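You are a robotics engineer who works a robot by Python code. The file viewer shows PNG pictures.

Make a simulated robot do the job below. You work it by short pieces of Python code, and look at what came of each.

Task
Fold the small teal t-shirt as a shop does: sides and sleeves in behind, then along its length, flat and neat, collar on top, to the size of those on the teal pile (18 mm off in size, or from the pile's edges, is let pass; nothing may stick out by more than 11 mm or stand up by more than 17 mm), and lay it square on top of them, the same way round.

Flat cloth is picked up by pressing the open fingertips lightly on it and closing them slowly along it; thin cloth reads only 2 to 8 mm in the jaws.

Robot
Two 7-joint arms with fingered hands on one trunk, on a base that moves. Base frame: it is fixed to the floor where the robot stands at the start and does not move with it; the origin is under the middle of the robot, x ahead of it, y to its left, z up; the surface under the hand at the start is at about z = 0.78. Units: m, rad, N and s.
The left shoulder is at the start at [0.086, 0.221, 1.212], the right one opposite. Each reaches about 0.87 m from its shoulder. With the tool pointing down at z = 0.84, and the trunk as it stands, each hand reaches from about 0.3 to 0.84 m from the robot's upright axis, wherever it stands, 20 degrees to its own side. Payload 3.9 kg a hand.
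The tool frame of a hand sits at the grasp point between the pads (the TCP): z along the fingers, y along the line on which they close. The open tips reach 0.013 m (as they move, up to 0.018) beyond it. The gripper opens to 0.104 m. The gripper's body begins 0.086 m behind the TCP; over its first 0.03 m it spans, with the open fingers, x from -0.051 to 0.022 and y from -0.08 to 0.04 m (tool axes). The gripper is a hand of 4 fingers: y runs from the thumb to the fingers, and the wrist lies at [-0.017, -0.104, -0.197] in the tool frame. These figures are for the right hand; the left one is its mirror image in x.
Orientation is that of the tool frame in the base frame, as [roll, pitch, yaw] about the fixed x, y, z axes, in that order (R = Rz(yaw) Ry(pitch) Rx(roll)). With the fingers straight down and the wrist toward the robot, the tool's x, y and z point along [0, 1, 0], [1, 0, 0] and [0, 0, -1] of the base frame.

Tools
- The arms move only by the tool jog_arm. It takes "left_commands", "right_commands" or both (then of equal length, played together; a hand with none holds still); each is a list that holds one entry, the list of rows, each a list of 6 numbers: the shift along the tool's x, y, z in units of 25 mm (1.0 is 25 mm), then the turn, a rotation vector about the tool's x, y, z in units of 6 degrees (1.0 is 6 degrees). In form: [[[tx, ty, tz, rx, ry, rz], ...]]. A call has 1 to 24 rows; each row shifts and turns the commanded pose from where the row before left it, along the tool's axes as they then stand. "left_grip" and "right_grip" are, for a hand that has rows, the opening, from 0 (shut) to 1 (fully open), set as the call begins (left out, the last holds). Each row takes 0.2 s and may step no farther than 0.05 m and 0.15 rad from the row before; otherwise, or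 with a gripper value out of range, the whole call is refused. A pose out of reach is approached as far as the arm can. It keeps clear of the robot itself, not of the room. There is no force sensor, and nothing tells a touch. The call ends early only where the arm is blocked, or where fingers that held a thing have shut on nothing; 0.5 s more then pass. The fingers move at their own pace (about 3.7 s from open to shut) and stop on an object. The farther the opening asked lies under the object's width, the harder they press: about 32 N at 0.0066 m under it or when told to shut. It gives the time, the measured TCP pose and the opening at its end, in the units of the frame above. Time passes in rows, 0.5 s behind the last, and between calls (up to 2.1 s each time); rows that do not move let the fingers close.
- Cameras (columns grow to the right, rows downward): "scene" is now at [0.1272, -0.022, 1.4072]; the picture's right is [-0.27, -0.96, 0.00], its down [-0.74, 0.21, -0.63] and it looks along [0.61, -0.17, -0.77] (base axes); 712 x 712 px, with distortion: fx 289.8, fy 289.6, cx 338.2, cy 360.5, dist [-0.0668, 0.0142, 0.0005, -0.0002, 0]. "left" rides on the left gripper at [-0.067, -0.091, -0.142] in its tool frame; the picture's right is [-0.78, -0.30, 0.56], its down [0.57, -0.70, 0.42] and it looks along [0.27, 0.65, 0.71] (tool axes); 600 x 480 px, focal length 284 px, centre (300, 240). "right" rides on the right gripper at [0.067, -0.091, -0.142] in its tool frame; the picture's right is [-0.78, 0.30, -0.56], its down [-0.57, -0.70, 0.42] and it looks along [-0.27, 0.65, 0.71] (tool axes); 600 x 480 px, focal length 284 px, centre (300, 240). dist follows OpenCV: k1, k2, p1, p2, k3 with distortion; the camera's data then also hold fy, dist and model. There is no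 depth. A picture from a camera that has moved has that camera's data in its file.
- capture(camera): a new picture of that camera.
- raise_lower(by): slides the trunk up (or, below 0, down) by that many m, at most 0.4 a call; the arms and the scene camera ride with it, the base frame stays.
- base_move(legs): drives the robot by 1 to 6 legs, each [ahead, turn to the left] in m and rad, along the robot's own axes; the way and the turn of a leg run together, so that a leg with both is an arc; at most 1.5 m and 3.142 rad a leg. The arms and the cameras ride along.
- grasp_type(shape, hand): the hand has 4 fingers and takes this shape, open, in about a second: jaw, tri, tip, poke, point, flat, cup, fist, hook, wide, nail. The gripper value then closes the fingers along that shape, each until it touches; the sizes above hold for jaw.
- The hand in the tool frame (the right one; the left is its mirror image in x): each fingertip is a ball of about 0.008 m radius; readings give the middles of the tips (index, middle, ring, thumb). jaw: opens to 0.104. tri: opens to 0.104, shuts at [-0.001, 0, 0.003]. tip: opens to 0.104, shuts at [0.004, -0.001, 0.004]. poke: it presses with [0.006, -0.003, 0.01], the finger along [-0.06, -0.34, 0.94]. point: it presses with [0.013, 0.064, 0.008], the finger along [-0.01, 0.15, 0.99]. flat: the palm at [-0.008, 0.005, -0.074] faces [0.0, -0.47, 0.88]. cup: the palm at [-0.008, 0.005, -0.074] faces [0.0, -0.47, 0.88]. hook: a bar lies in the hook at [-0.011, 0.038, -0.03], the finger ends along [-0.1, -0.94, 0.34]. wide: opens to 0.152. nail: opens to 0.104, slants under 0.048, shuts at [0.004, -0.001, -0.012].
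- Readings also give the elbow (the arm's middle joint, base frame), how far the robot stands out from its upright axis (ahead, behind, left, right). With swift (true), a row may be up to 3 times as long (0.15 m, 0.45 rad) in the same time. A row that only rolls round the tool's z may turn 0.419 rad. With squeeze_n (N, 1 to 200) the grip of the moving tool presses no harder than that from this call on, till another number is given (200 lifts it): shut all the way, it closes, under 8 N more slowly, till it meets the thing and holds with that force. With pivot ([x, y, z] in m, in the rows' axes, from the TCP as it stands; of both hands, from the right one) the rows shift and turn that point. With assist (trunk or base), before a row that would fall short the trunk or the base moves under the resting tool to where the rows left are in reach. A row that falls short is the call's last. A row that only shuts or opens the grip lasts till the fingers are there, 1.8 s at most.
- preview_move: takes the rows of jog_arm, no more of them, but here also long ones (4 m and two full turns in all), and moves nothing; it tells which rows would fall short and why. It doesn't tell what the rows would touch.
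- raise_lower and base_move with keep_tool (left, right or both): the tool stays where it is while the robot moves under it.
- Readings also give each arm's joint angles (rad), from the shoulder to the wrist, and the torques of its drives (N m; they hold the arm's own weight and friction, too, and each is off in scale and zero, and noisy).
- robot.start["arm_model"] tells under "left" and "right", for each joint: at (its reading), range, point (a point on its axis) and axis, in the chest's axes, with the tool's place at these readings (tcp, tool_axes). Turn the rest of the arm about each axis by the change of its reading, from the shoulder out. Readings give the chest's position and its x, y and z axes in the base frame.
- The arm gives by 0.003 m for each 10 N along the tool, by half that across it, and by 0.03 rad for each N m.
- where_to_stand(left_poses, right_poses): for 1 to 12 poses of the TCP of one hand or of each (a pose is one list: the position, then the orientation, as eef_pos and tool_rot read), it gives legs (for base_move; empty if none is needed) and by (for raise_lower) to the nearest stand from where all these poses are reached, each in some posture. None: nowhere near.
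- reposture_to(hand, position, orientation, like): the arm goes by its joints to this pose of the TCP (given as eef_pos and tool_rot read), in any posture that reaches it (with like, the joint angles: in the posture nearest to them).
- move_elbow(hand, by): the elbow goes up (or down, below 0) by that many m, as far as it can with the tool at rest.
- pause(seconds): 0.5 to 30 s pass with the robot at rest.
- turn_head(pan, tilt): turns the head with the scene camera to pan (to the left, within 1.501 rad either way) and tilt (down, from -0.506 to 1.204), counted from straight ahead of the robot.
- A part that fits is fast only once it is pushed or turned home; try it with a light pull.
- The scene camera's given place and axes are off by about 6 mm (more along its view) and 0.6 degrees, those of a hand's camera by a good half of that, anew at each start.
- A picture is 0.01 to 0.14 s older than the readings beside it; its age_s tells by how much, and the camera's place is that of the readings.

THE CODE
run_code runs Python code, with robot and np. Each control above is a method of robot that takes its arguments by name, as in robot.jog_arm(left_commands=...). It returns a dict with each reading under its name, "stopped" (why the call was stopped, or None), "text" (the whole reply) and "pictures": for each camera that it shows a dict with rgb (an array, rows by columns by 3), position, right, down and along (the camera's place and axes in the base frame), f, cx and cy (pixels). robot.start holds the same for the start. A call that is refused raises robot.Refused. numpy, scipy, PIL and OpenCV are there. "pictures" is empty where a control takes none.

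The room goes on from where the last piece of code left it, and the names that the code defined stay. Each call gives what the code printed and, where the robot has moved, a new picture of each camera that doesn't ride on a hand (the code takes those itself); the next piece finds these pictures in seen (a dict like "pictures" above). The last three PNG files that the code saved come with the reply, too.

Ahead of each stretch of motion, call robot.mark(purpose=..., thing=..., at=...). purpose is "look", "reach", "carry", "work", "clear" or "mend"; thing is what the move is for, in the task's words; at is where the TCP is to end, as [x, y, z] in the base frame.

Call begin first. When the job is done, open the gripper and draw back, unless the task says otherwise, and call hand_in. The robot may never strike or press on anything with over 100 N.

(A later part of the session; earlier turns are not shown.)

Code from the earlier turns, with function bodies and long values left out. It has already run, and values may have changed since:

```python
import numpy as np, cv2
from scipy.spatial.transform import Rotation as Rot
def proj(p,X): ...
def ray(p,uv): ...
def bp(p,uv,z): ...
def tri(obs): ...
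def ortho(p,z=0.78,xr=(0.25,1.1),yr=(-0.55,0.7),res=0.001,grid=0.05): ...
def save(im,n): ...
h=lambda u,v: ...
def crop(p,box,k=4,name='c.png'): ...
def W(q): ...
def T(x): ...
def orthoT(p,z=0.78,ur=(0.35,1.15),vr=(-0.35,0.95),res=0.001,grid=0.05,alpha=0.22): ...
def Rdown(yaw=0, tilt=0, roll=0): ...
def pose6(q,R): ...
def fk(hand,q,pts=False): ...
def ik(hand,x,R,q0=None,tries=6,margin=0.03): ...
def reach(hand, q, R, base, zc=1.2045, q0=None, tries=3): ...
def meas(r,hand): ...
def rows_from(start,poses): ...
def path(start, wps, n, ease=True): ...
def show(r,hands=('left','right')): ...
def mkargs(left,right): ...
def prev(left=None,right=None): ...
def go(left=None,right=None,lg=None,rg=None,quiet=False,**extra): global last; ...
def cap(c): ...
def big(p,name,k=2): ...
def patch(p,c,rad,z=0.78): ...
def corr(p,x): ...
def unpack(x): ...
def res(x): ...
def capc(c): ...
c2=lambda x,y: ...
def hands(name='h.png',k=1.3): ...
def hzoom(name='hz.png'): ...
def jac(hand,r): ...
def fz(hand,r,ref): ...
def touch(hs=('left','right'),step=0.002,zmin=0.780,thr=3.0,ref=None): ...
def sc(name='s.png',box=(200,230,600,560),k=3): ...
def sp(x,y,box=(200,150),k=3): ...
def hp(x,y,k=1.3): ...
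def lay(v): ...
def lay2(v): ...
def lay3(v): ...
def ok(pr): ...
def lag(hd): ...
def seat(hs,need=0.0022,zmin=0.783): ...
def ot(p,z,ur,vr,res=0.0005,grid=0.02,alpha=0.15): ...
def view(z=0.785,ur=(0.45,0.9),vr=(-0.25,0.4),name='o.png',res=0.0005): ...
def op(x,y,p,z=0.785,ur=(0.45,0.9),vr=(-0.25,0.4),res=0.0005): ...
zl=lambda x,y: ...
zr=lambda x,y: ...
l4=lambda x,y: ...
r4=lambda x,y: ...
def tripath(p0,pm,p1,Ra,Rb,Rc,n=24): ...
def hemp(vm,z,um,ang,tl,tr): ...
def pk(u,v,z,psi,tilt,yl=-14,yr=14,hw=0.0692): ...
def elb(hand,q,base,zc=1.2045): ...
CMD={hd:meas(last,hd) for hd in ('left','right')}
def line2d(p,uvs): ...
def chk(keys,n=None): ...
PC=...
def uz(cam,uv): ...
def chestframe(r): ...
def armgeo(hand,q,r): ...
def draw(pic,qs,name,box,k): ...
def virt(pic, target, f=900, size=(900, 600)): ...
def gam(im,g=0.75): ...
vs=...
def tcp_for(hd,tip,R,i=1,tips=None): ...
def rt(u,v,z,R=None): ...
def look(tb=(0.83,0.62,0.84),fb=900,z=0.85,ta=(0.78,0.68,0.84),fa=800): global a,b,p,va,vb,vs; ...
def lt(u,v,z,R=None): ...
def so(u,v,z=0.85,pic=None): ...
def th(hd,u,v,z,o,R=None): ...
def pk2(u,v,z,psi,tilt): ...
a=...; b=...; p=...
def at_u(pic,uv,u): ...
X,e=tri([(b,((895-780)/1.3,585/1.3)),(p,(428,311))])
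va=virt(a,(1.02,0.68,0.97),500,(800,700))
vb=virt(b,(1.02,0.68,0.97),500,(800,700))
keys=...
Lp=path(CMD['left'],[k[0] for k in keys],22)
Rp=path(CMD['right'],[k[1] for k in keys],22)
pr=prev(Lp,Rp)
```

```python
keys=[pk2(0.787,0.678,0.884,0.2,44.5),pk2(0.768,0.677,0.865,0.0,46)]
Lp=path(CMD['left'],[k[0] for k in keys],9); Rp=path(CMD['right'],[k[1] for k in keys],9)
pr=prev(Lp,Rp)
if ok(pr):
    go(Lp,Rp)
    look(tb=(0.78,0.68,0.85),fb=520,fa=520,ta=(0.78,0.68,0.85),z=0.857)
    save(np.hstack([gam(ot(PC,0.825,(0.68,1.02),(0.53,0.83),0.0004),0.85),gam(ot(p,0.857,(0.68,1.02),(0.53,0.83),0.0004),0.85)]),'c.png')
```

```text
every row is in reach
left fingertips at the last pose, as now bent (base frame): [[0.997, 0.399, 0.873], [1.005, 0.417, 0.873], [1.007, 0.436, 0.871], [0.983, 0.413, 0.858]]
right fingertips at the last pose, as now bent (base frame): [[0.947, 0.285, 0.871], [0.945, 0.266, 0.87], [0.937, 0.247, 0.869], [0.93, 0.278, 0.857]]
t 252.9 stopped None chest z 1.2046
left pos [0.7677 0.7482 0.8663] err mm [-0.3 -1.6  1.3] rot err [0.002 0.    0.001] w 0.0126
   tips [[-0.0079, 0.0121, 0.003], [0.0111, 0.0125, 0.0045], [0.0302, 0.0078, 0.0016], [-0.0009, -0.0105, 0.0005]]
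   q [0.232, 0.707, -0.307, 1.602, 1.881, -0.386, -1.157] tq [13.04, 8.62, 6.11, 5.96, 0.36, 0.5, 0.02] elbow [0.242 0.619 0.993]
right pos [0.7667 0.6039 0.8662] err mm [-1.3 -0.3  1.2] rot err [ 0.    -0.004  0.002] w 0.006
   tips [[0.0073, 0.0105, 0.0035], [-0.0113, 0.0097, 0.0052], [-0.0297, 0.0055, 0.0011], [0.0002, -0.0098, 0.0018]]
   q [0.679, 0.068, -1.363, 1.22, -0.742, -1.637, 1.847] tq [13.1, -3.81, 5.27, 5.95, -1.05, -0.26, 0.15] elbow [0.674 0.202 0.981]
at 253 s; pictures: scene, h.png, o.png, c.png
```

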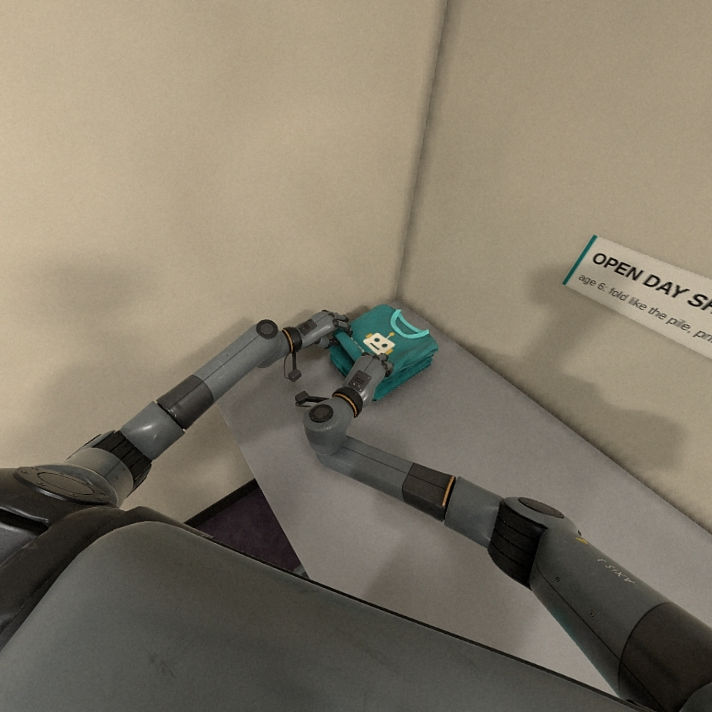

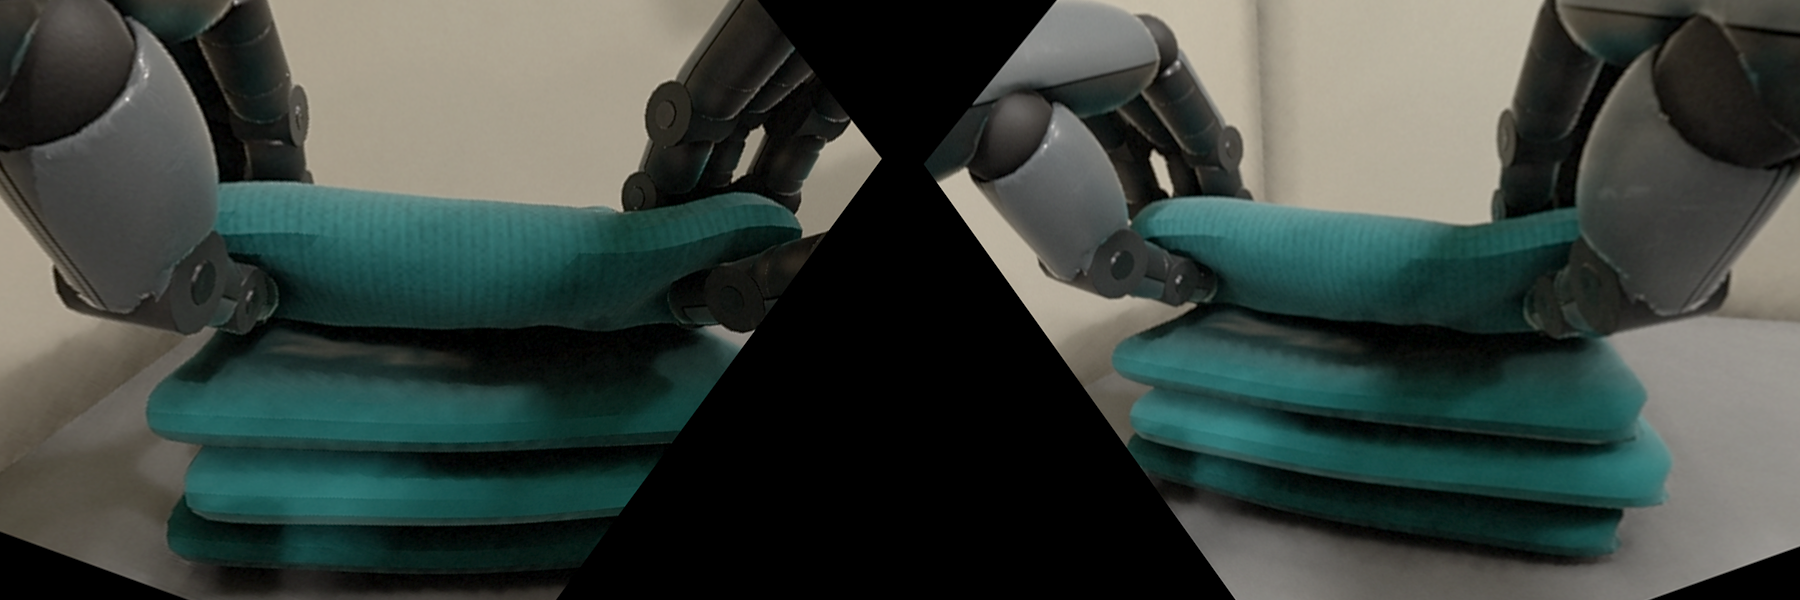

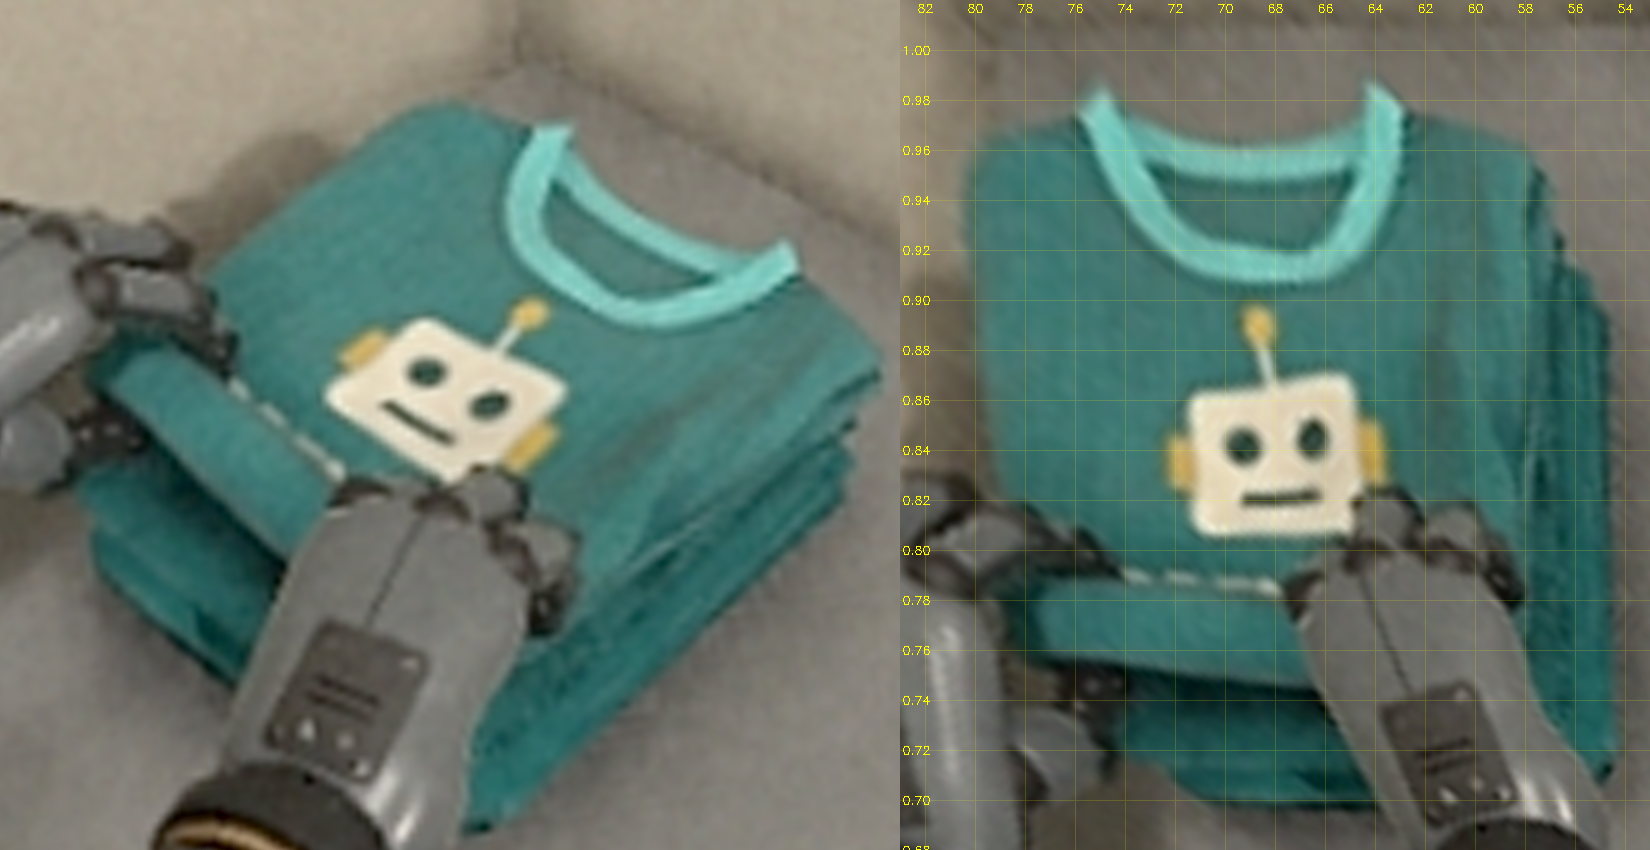

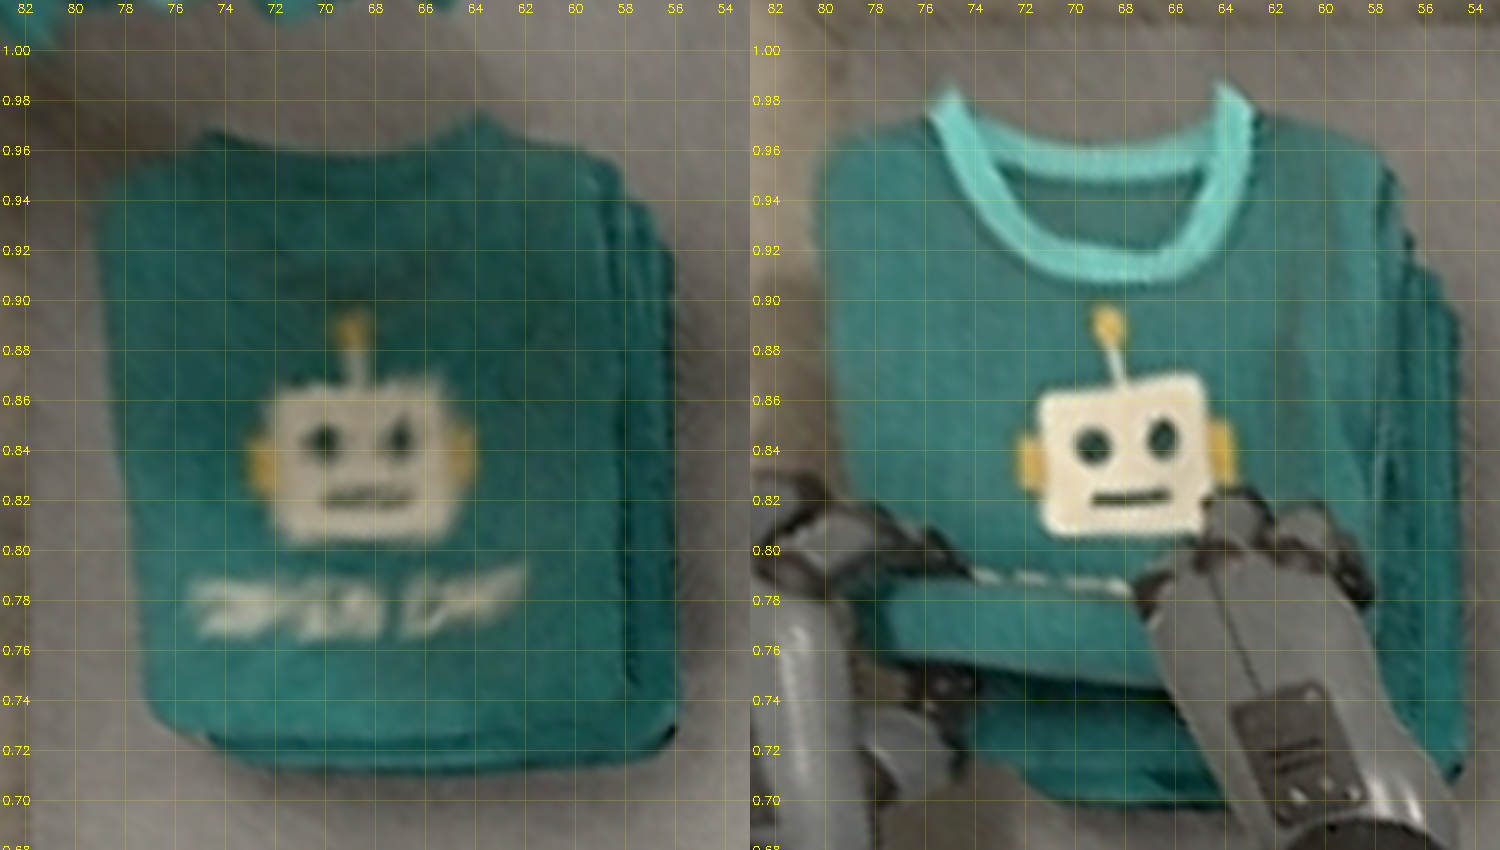

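```python
k1=pk2(0.7595,0.676,0.864,2.6,46)
go(path(CMD['left'],[k1[0]],5),path(CMD['right'],[k1[1]],5),quiet=True)
robot.mark(purpose='clear',thing='small teal t-shirt',at=list(W([0.675,0.676,0.93])))
k2=pk2(0.757,0.676,0.873,2.6,46)
go([k1[0]]*2+path(k1[0],[k2[0]],3),[k1[1]]*2+path(k1[1],[k2[1]],3),lg=0.22,rg=0.22,quiet=True,squeeze_n=200)
keys=[pk2(0.725,0.676,0.876,2.6,46),pk2(0.695,0.676,0.888,2.6,44),pk(0.672,0.676,0.925,2.6,35,-3,19,0.08)]
Lp=path(CMD['left'],[k[0] for k in keys],12); Rp=path(CMD['right'],[k[1] for k in keys],12)
pr=prev(Lp,Rp)
if ok(pr):
    go(Lp,Rp,lg=0.42,rg=0.42)
look(tb=(0.79,0.68,0.84),fb=800,fa=800,ta=(0.79,0.68,0.84),z=0.857)
```

```text
every row is in reach
left fingertips at the last pose, as now bent (base frame): [[0.913, 0.439, 0.934], [0.921, 0.457, 0.934], [0.926, 0.476, 0.936], [0.885, 0.459, 0.912]]
right fingertips at the last pose, as now bent (base frame): [[0.864, 0.312, 0.934], [0.864, 0.293, 0.934], [0.863, 0.273, 0.936], [0.832, 0.304, 0.912]]
t 259.4 stopped None chest z 1.2047
left pos [0.668  0.7539 0.926 ] err mm [-0.4 -2.   1. ] rot err [-0.003 -0.005  0.003] w 0.0407
   tips [[-0.0088, 0.029, 0.004], [0.0105, 0.0304, 0.0045], [0.0313, 0.0298, 0.0009], [0.0, -0.0314, 0.0028]]
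   q [0.201, 1.405, -0.56, 2.025, 1.768, -0.065, -0.513] tq [10.89, 11.51, 8.09, 2.22, -0.37, 0.97, 0.01] elbow [0.151 0.68  1.149]
right pos [0.6741 0.5954 0.9255] err mm [-1.5 -0.7  0.5] rot err [ 0.001 -0.002 -0.001] w 0.0414
   tips [[0.009, 0.0293, 0.0038], [-0.0109, 0.0296, 0.0042], [-0.0322, 0.0288, 0.0013], [0.0007, -0.0303, 0.0039]]
   q [0.646, 0.01, -1.328, 1.543, -0.649, -1.801, 1.592] tq [11.14, -4.93, 5.29, 7.69, -1.31, -0.14, 0.04] elbow [0.658 0.208 0.975]
at 259 s; pictures: scene, h.png, o.png
```

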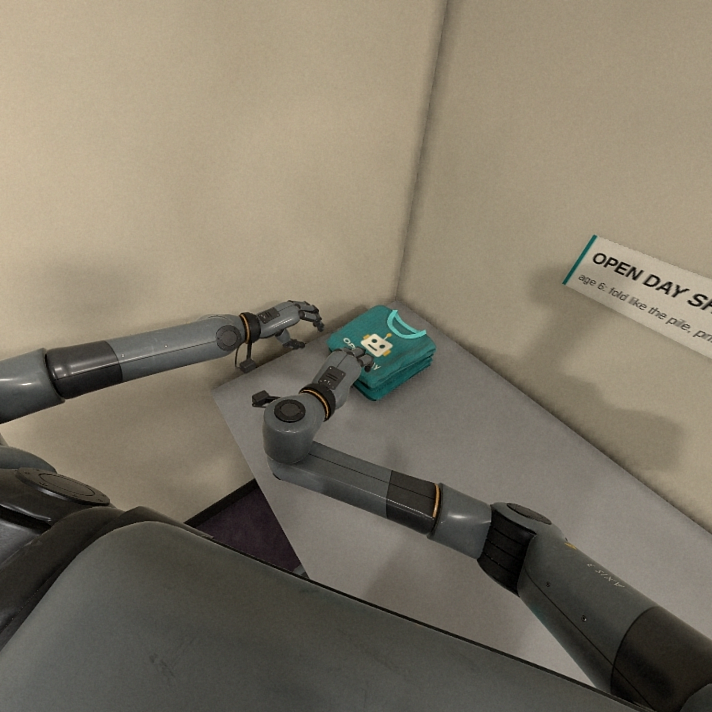

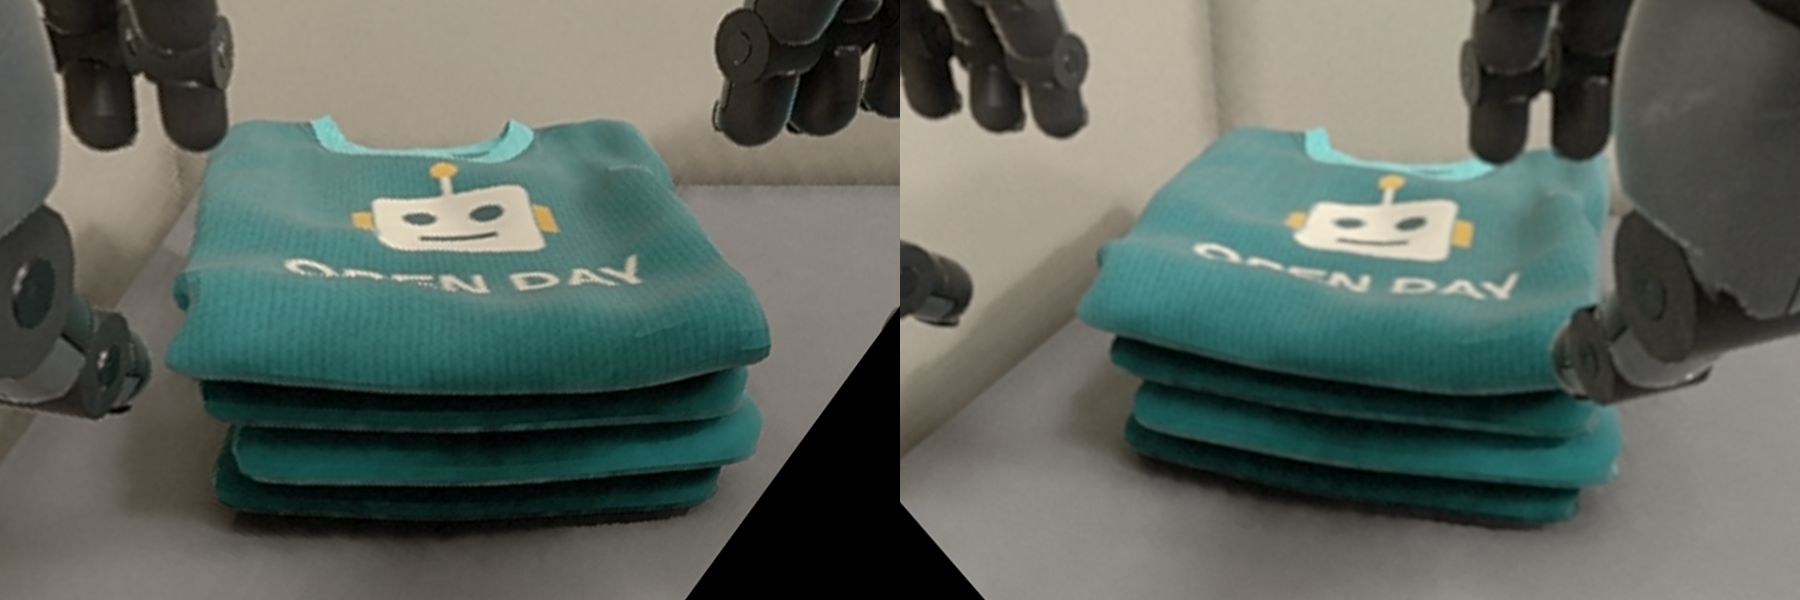

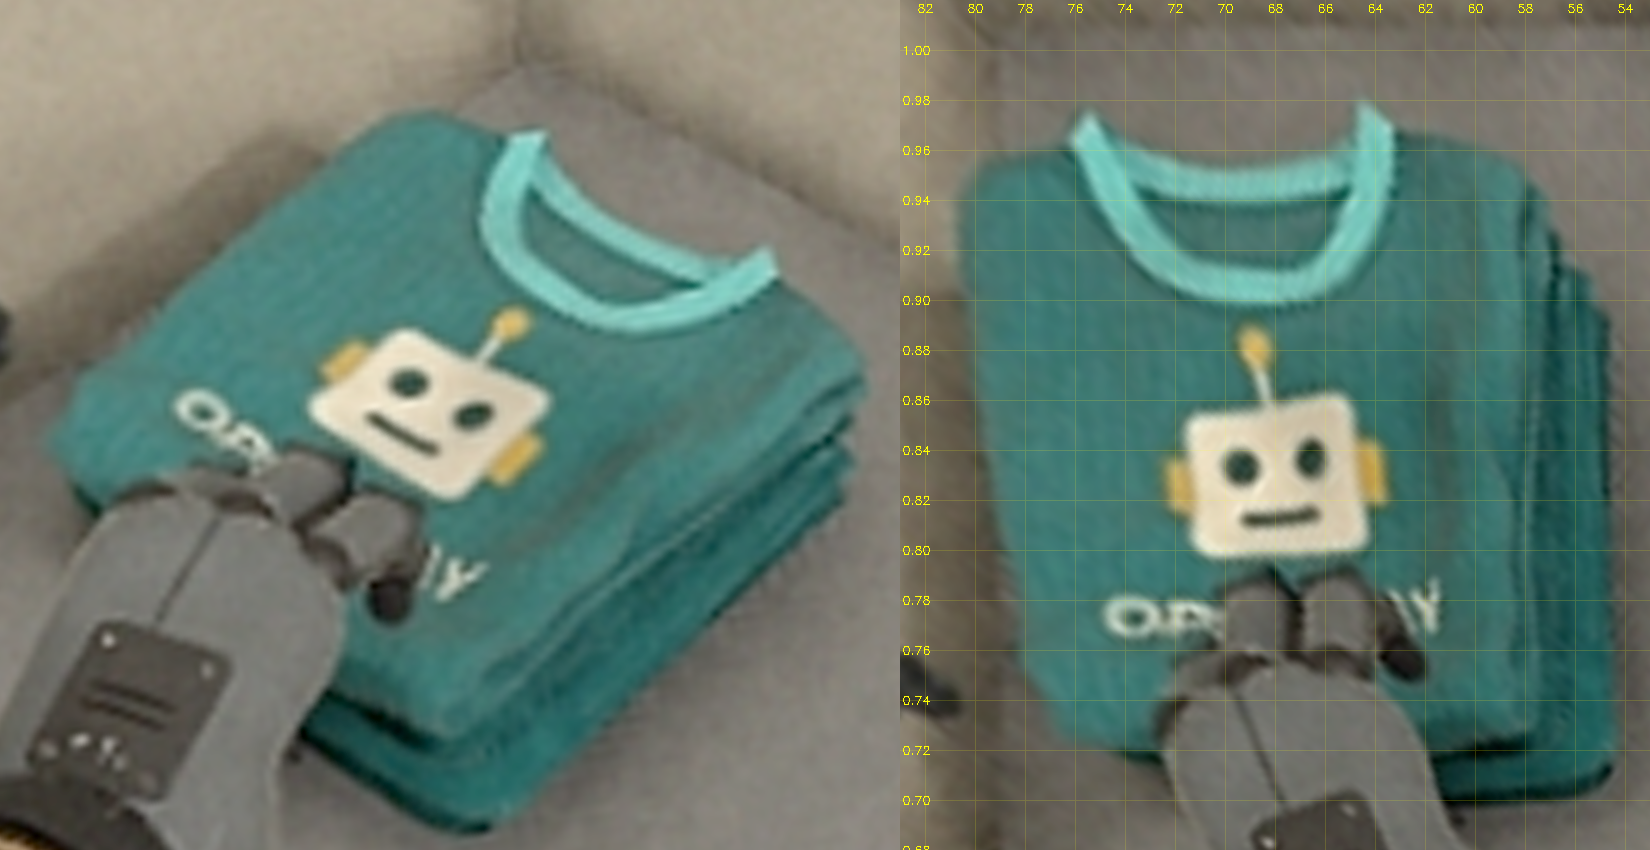

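```python
F={'Leye':[(418,218),(448,223),(408,408)],'Reye':[(486,213),(508,224),(474,439)],'ant':[(443,171),(490,183),(512,348)],'Ltip':[(328,116),(424,126),(545,157)],'Rtip':[(511,121),None,(768,275)],
'O':[(310,268),(312,250),(200,435)],'Y':[(637,258),(617,274),(483,590)],'Lsh':[(238,126),(340,128),(410,140)],'Rsh':[(630,122),(700,150),(850,372)],'Lbump':[(188,270),(208,242),(82,402)],'NL':[(166,360),(178,312),(47,462)],'NR':[(770,340),None,(440,762)],'Rbump':[(650,170),(690,200),(665,450)]}
for k,v in F.items():
    X,e=tri([(c,uv) for c,uv in zip((va,vb,vs),v) if uv is not None]); print(k,np.round(T(X),3),np.round(np.abs(e).max(),1))
print(T(a['position']),T(b['position']))
save(gam(virt(a,(0.80,0.68,0.85),1700,(1600,900))['rgb']),'h.png')
save(gam(virt(b,(0.80,0.68,0.85),1700,(1600,900))['rgb']),'c.png')
```

```text
Leye [0.832 0.693 0.858] 1.1
Reye [0.835 0.664 0.859] 2.2
ant [0.875 0.682 0.864] 1.7
Ltip [0.966 0.746 0.866] 1.1
Rtip [0.974 0.641 0.86 ] 2.3
O [0.767 0.73  0.866] 1.7
Y [0.783 0.612 0.863] 5.0
Lsh [0.934 0.789 0.869] 2.5
Rsh [0.941 0.581 0.87 ] 6.0
Lbump [0.745 0.764 0.876] 4.0
NL [0.731 0.772 0.851] 2.1
NR [0.728 0.58  0.857] 1.9
Rbump [0.855 0.592 0.875] 31.6
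[0.51293319 0.6862474  0.98855101] [0.49953985 0.60022407 0.99192069]
at 259 s; pictures: h.png, c.png
```

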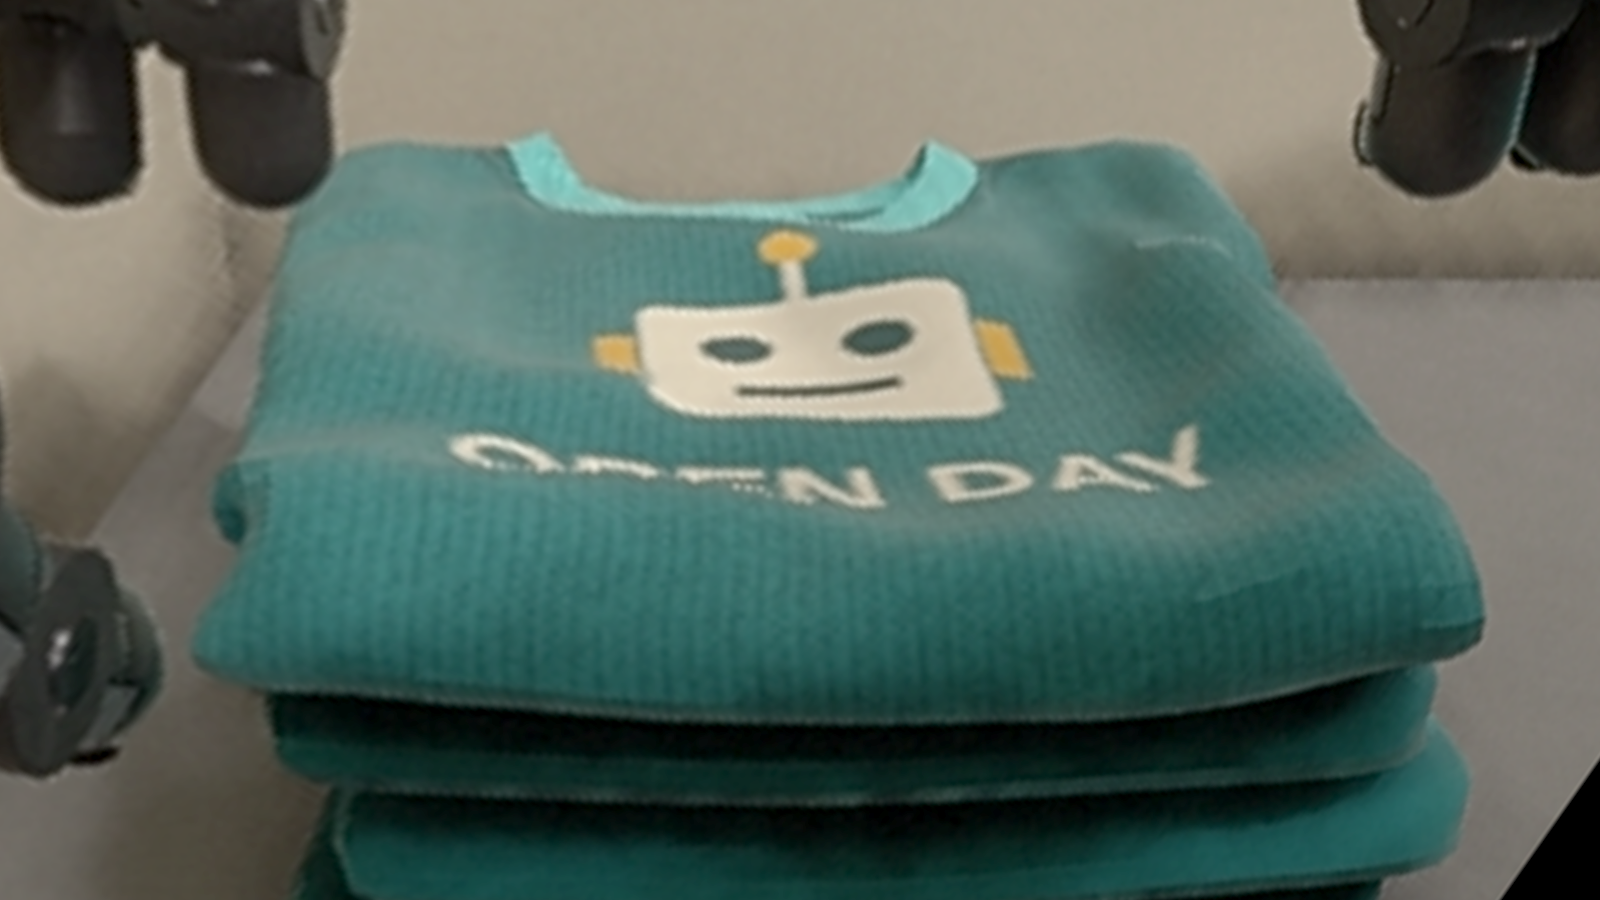

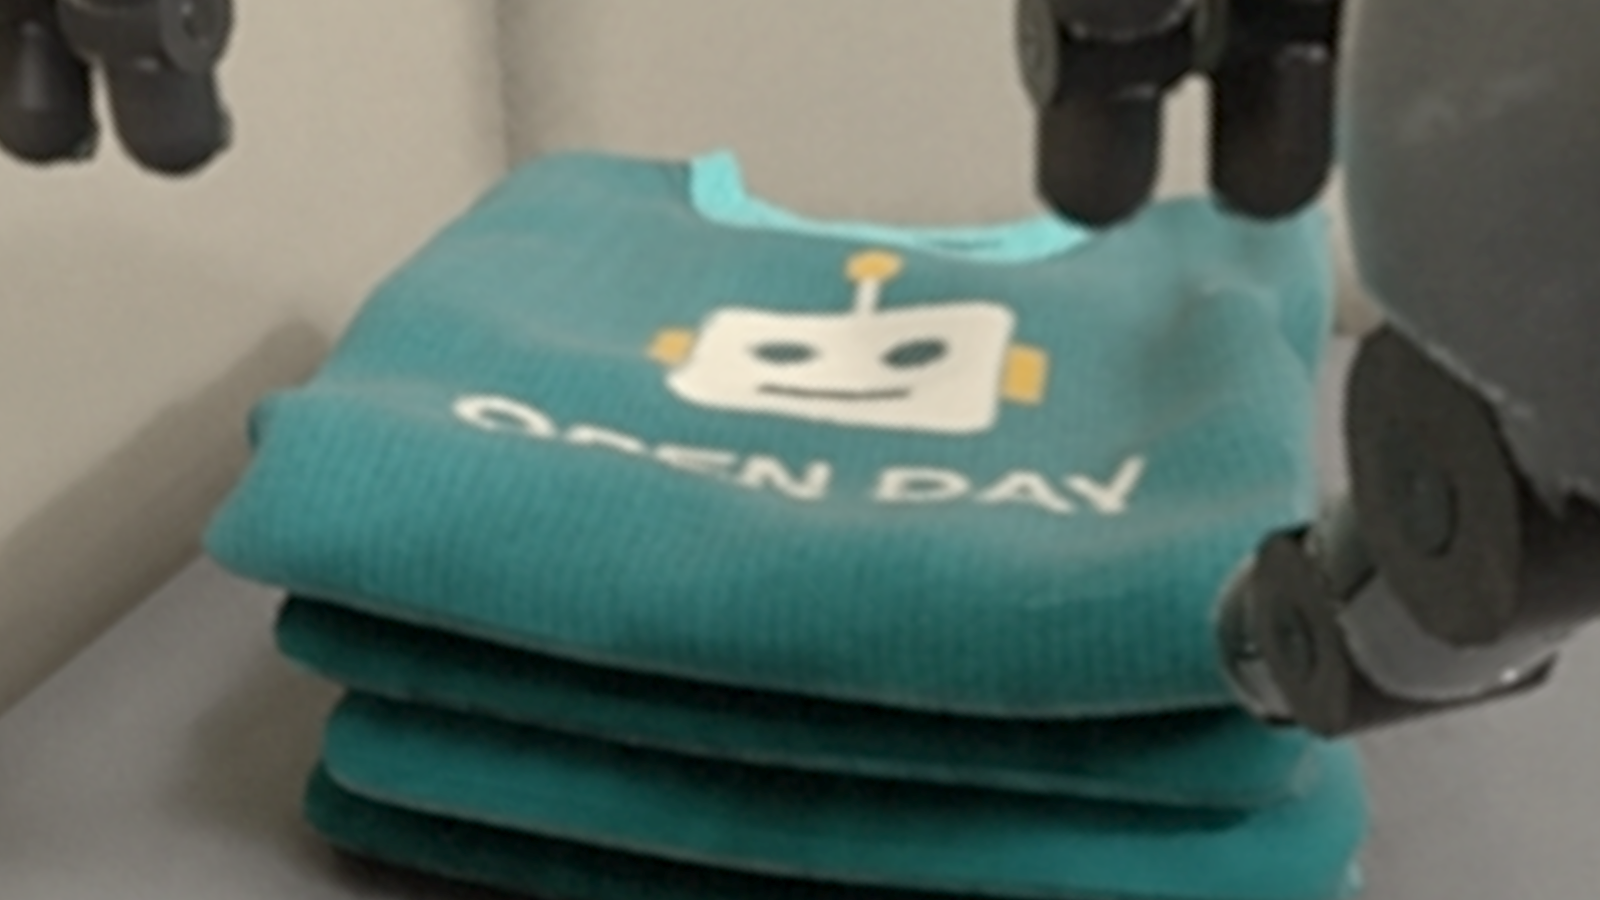

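```python
from scipy import ndimage as ndi
def sweep(pics,ur=(0.70,0.99),vr=(0.56,0.81),res=0.001,zs=np.arange(0.84,0.895,0.001),sig=5):
    S=[]
    for z in zs:
        ims=[orthoT(q,z,ur,vr,res,0).astype(np.float32).mean(2) for q in pics]
        hp=[np.log(i+5)-ndi.gaussian_filter(np.log(i+5),6) for i in ims]
        hp=[ndi.gaussian_filter(h,0.6) for h in hp]
        sc_=0;n=0
        for i in range(len(hp)):
            for j in range(i+1,len(hp)):
                sc_=sc_+ndi.gaussian_filter(hp[i]*hp[j],sig)/np.sqrt(ndi.gaussian_filter(hp[i]**2,sig)*ndi.gaussian_filter(hp[j]**2,sig)+1e-9); n+=1
        S.append(sc_/n)
    S=np.array(S); return zs[S.argmax(0)],S.max(0)
def avg(cam,n=6):
    qs=[capc(cam) for _ in range(n)]; q=dict(qs[0]); q['rgb']=np.mean([x['rgb'] for x in qs],0).round().astype(np.uint8); return q
A_,B_,S_=avg('left'),avg('right'),avg('scene')
H,C=sweep([A_,B_])
col=cv2.applyColorMap(np.clip((H-0.845)/0.04*255,0,255).astype(np.uint8),cv2.COLORMAP_JET)[...,::-1].copy(); col[C<0.45]//=4
col=cv2.resize(col,None,fx=3,fy=3,interpolation=cv2.INTER_NEAREST)
for i in range(15,290,20):
    for j in range(15,250,20):
        if C[i,j]>0.45: cv2.putText(col,str(int(round(H[i,j]*1000))-800),(j*3-10,i*3+4),0,0.5,(0,0,0),2)
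o=cv2.resize(orthoT(A_,0.863,(0.70,0.99),(0.56,0.81),0.001,0),None,fx=3,fy=3)
save(np.hstack([col,gam(o)[:col.shape[0]]]),'o.png')
```

```text
at 259 s; pictures: o.png
```

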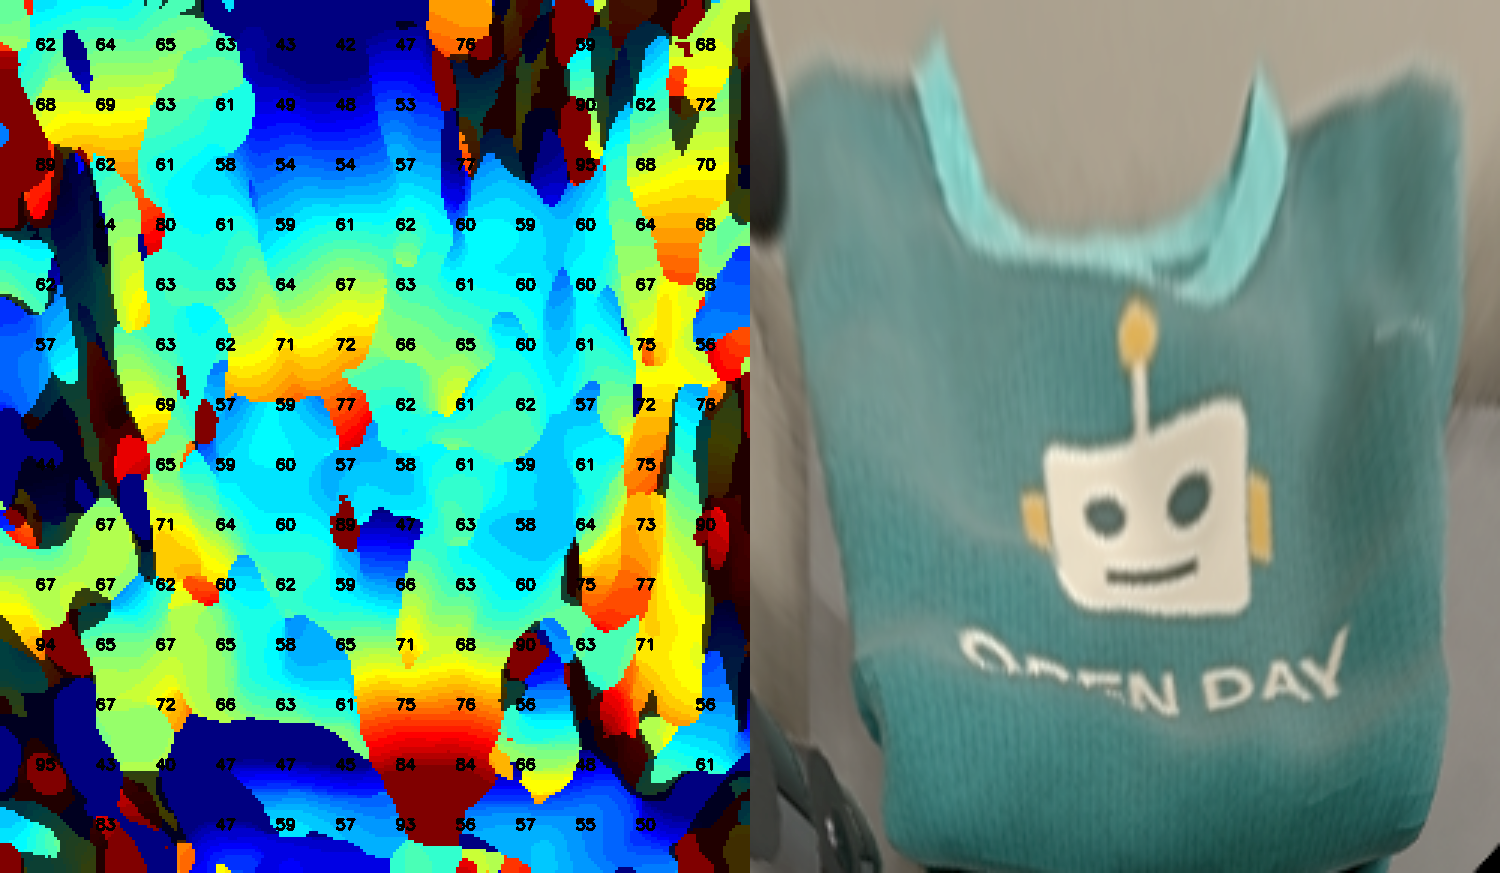

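```python
A0=A_; 
TR=[[0.0108,0.0489,0.0042],[-0.011,0.049,0.0043],[-0.0344,0.0493,0.0007],[0.001,-0.0508,0.0029]]
Rp2=Rot.from_euler('z',92,degrees=True).as_matrix()@Rdown(0,18,7)
def rp(u,v,z,R=None):
    R=Rp2 if R is None else R
    return (np.array([u,v,z])-R@np.array(TR[1]),R)
for rl in (-7,0,7):
    R=Rdown(92,18,rl); print(rl,[np.round(rp(0.84,0.592,0.86,R)[0]+R@np.array(t),4).tolist() for t in TR])
```

```text
-7 [[0.8184, 0.5911, 0.8574], [0.84, 0.592, 0.86], [0.8628, 0.592, 0.8663], [0.835, 0.4964, 0.8292]]
0 [[0.8182, 0.5911, 0.8601], [0.84, 0.592, 0.86], [0.8634, 0.592, 0.8635], [0.8313, 0.4963, 0.8305]]
7 [[0.8184, 0.5911, 0.8627], [0.84, 0.592, 0.86], [0.8637, 0.592, 0.8606], [0.8278, 0.4962, 0.8322]]
at 259 s; pictures: none, as the robot has not moved
```

```python
Rp2=Rdown(91,18,4)
Rp=path(CMD['right'],[(np.array([0.74,0.55,0.935]),Rdown(55,26,2)),rp(0.825,0.59,0.90),rp(0.83,0.593,0.878),rp(0.83,0.593,0.854)],19)
Rp+=[Rp[-1]]*3
pr=prev(None,Rp)
if ok(pr):
    robot.mark(purpose='work',thing='right edge of the small teal t-shirt',at=list(W(Rp[-1][0])))
    go(None,Rp,rg=0.8)
    A1=avg('left',3)
    Rp=path(CMD['right'],[rp(0.832,0.592,0.88),rp(0.87,0.59,0.905)],7)
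    go(None,Rp,quiet=True)
    A2=avg('left',4); B2=avg('right',4)
    save(np.vstack([gam(virt(q,(0.83,0.62,0.86),2000,(1400,520))['rgb']) for q in (A0,A1,A2)]),'h.png')
    save(gam(virt(B2,(0.81,0.65,0.85),1300,(1500,800))['rgb']),'c.png')
```

```text
every row is in reach
right fingertips at the last pose, as now bent (base frame): [[0.963, 0.233, 0.851], [0.982, 0.226, 0.849], [1.001, 0.218, 0.851], [0.951, 0.178, 0.833]]
t 264.1 stopped None chest z 1.2049
left pos [0.6678 0.7536 0.9259] err mm [-0.6 -2.3  0.9] rot err [0.003 0.002 0.002] w 0.0407
   tips [[-0.0088, 0.029, 0.004], [0.0105, 0.0304, 0.0045], [0.0313, 0.0298, 0.0009], [0.0, -0.0314, 0.0028]]
   q [0.239, 1.431, -0.614, 2.028, 1.754, -0.04, -0.487] tq [10.63, 11.39, 8.25, 2.11, -0.31, 1.0, 0.0] elbow [0.154 0.683 1.157]
right pos [0.818  0.5444 0.8468] err mm [-1.1 -0.4  3.1] rot err [ 0.009 -0.002  0.001] w 0.0837
   tips [[0.0109, 0.0492, 0.0034], [-0.0112, 0.0501, 0.0037], [-0.0342, 0.0495, 0.0003], [0.0002, -0.0496, 0.0026]]
   q [0.953, 0.925, -1.447, 1.768, 0.695, -0.216, 0.611] tq [14.53, 3.67, 7.58, 2.0, -0.47, 0.24, 0.09] elbow [0.826 0.055 1.12 ]
at 266 s; pictures: scene, h.png, c.png
```

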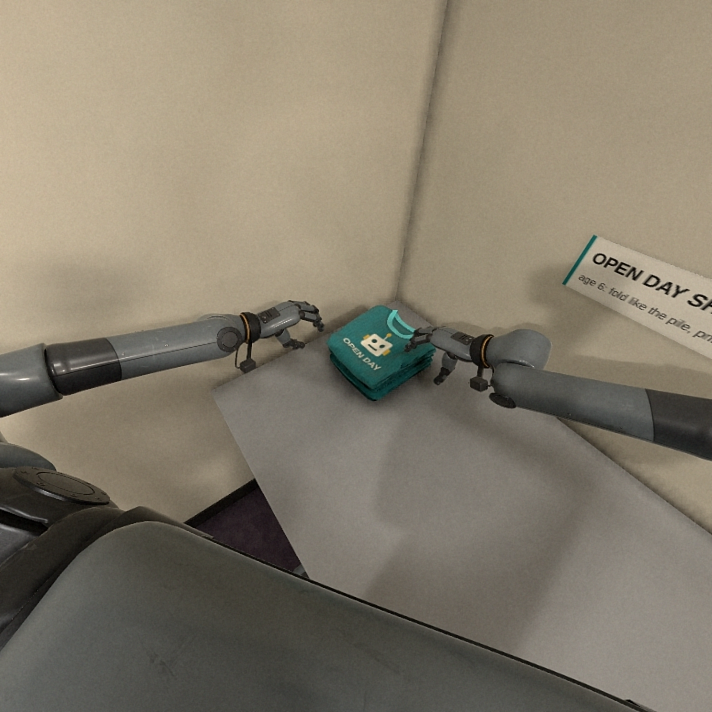

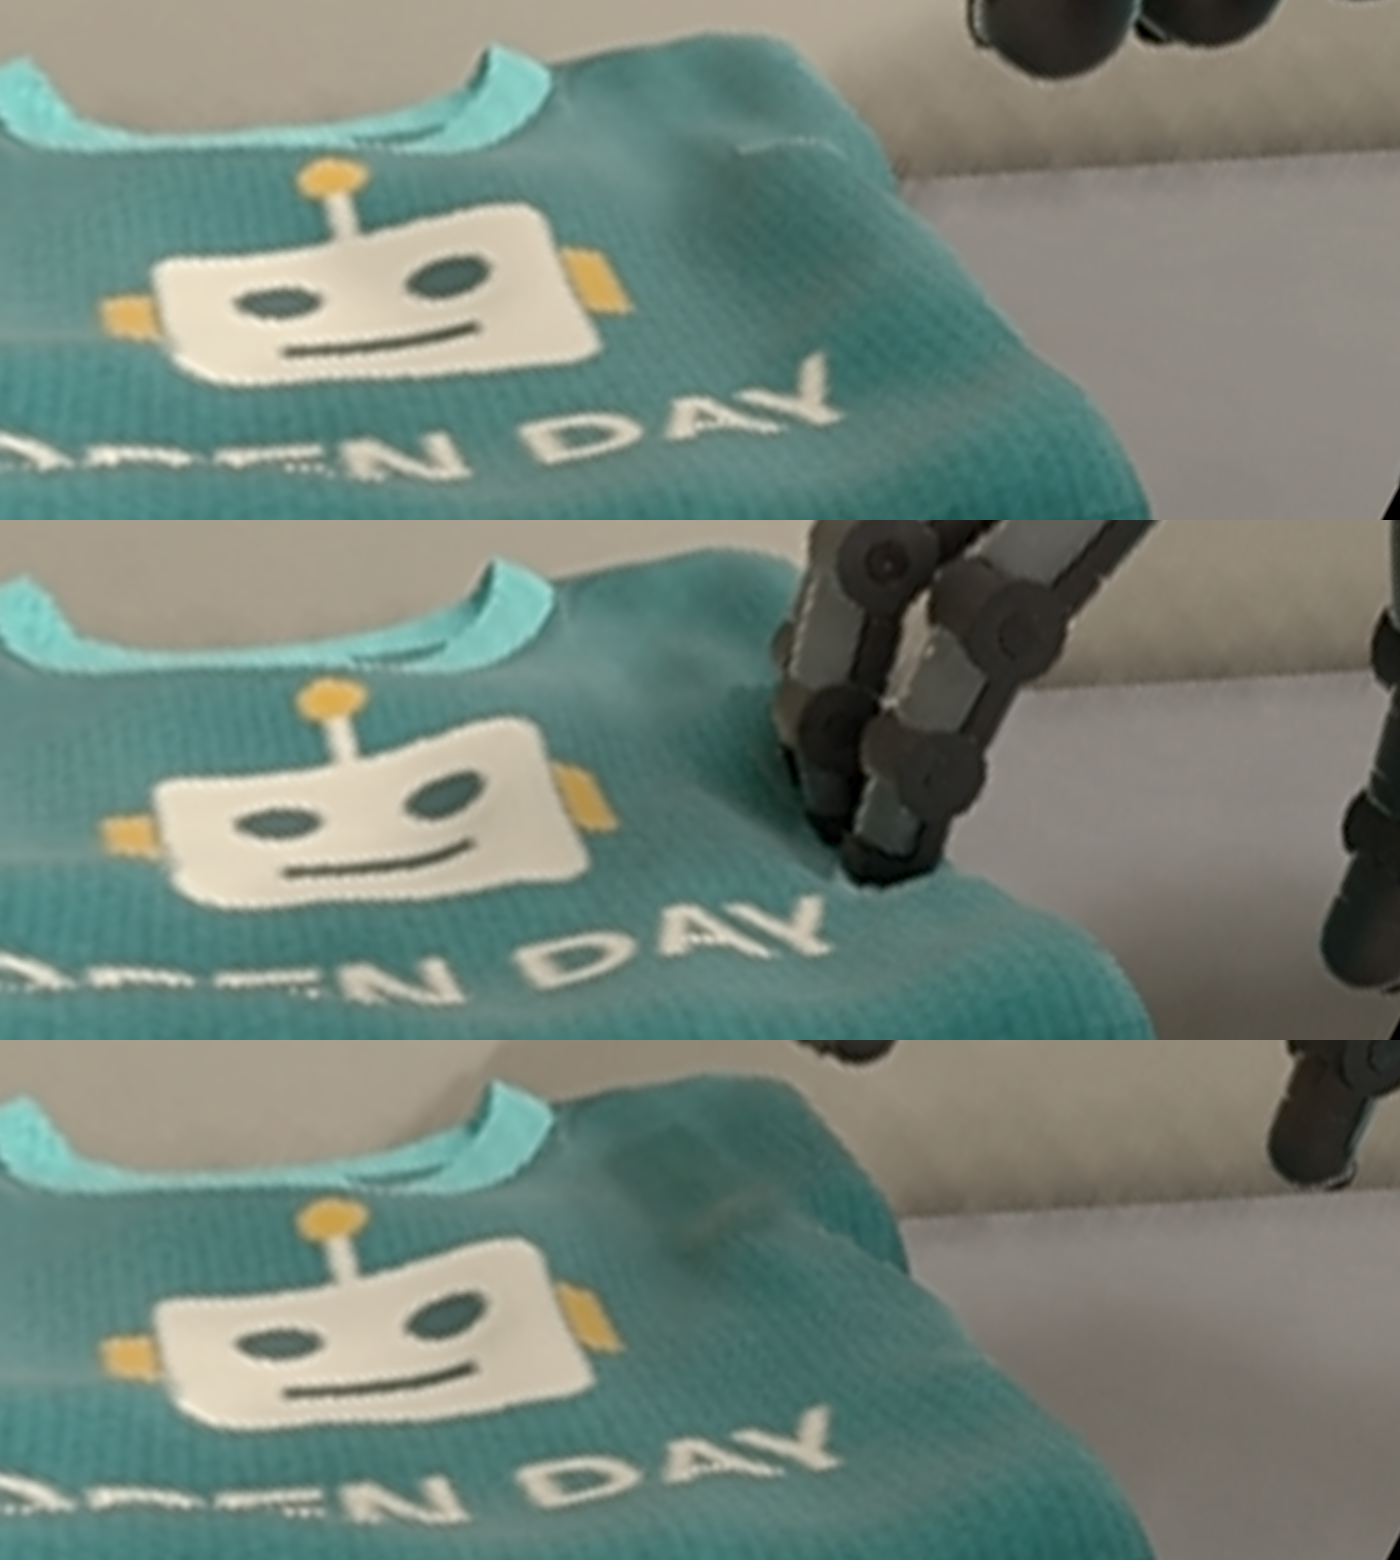

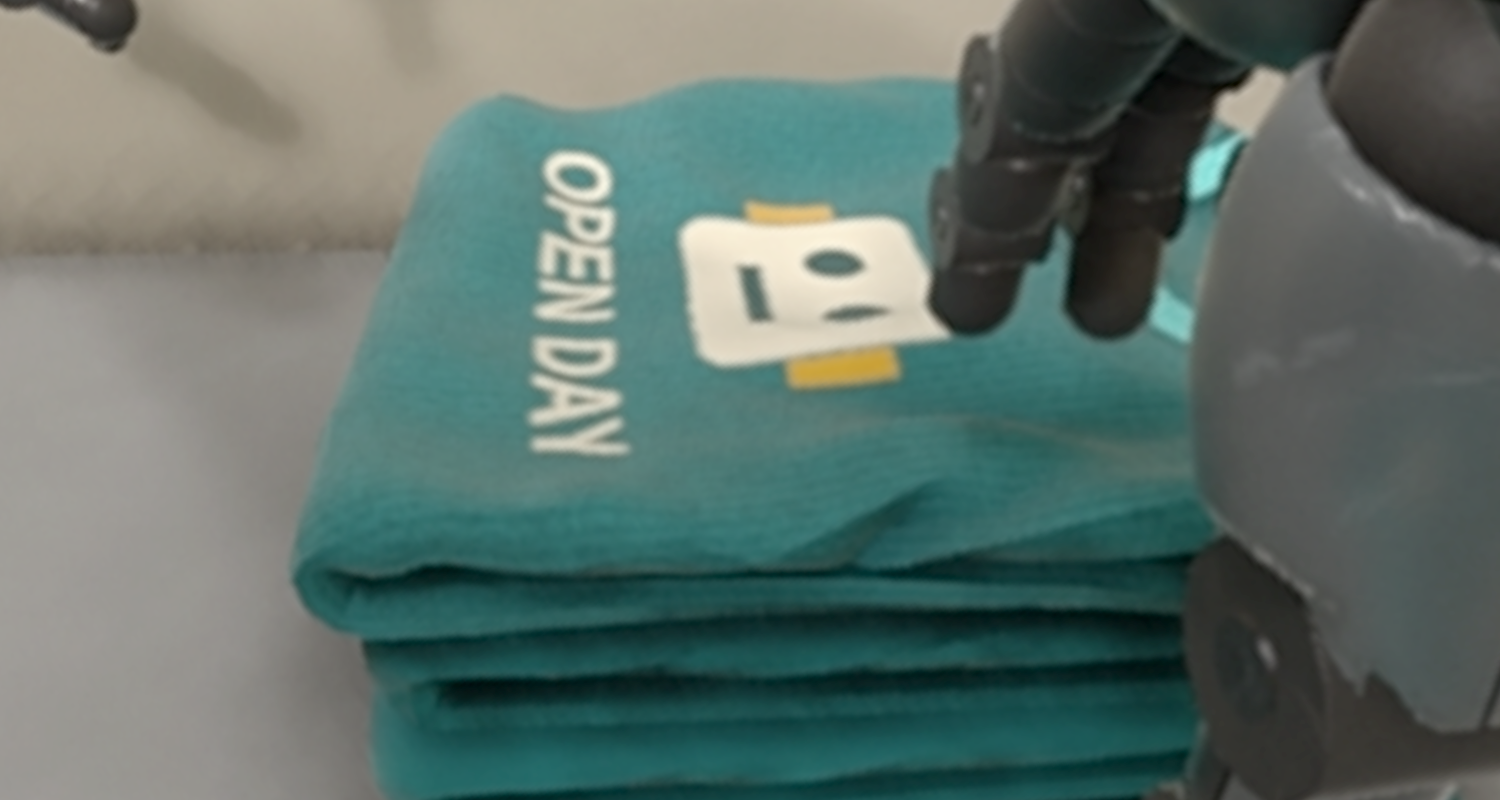

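```python
V=virt(B2,(0.81,0.65,0.85),1300,(1500,800))
def at_v(pic,uv,v):
    d=T(ray(pic,[uv])[0]); o=T(pic['position']); return o+d*(v-o[1])/d[1]
for uv,v in [((500,95),0.764),((590,108),0.765),((725,78),0.772),((830,82),0.775),((900,78),0.778)]: print(np.round(at_v(V,uv,v),3),np.round(at_v(V,uv,v-0.008),3))
VA=virt(A2,(0.80,0.68,0.85),1700,(1600,900))
for k,o in {'Leye':[(VA,(735,349)),(V,(833,263))],'O':[(VA,(500,452)),(V,(577,174))],'Lbump':[(VA,(262,460)),(V,(500,95))]}.items():
    X,e=tri(o); print(k,np.round(T(X),3),e)
for uv in [(900,420),(930,485),(1190,470),(420,510),(600,505)]: print('right crest',[np.round(at_v(V,uv,v),3).tolist() for v in (0.585,0.595)])
S2_=avg('scene',4); save(np.hstack([gam(ot(PC,0.825,(0.68,1.02),(0.53,0.83),0.0004),0.85),gam(ot(S2_,0.86,(0.68,1.02),(0.53,0.83),0.0004),0.85)]),'o.png')
```

```text
[0.744 0.764 0.88 ] [0.745 0.756 0.883]
[0.769 0.765 0.876] [0.77  0.757 0.879]
[0.808 0.772 0.882] [0.808 0.764 0.884]
[0.839 0.775 0.879] [0.838 0.767 0.882]
[0.86  0.778 0.879] [0.859 0.77  0.882]
Leye [0.832 0.693 0.859] [array([-4.2, -9.4]), array([-2.8,  7.9])]
O [0.766 0.731 0.868] [array([ -4.9, -10.6]), array([-2.2,  6.9])]
Lbump [0.743 0.762 0.879] [array([ -5.9, -13.3]), array([-2. ,  7.5])]
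right crest [[0.832, 0.585, 0.888], [0.834, 0.595, 0.881]]
right crest [[0.839, 0.585, 0.874], [0.841, 0.595, 0.867]]
right crest [[0.884, 0.585, 0.876], [0.889, 0.595, 0.869]]
right crest [[0.75, 0.585, 0.872], [0.748, 0.595, 0.864]]
right crest [[0.781, 0.585, 0.872], [0.78, 0.595, 0.864]]
at 266 s; pictures: o.png
```

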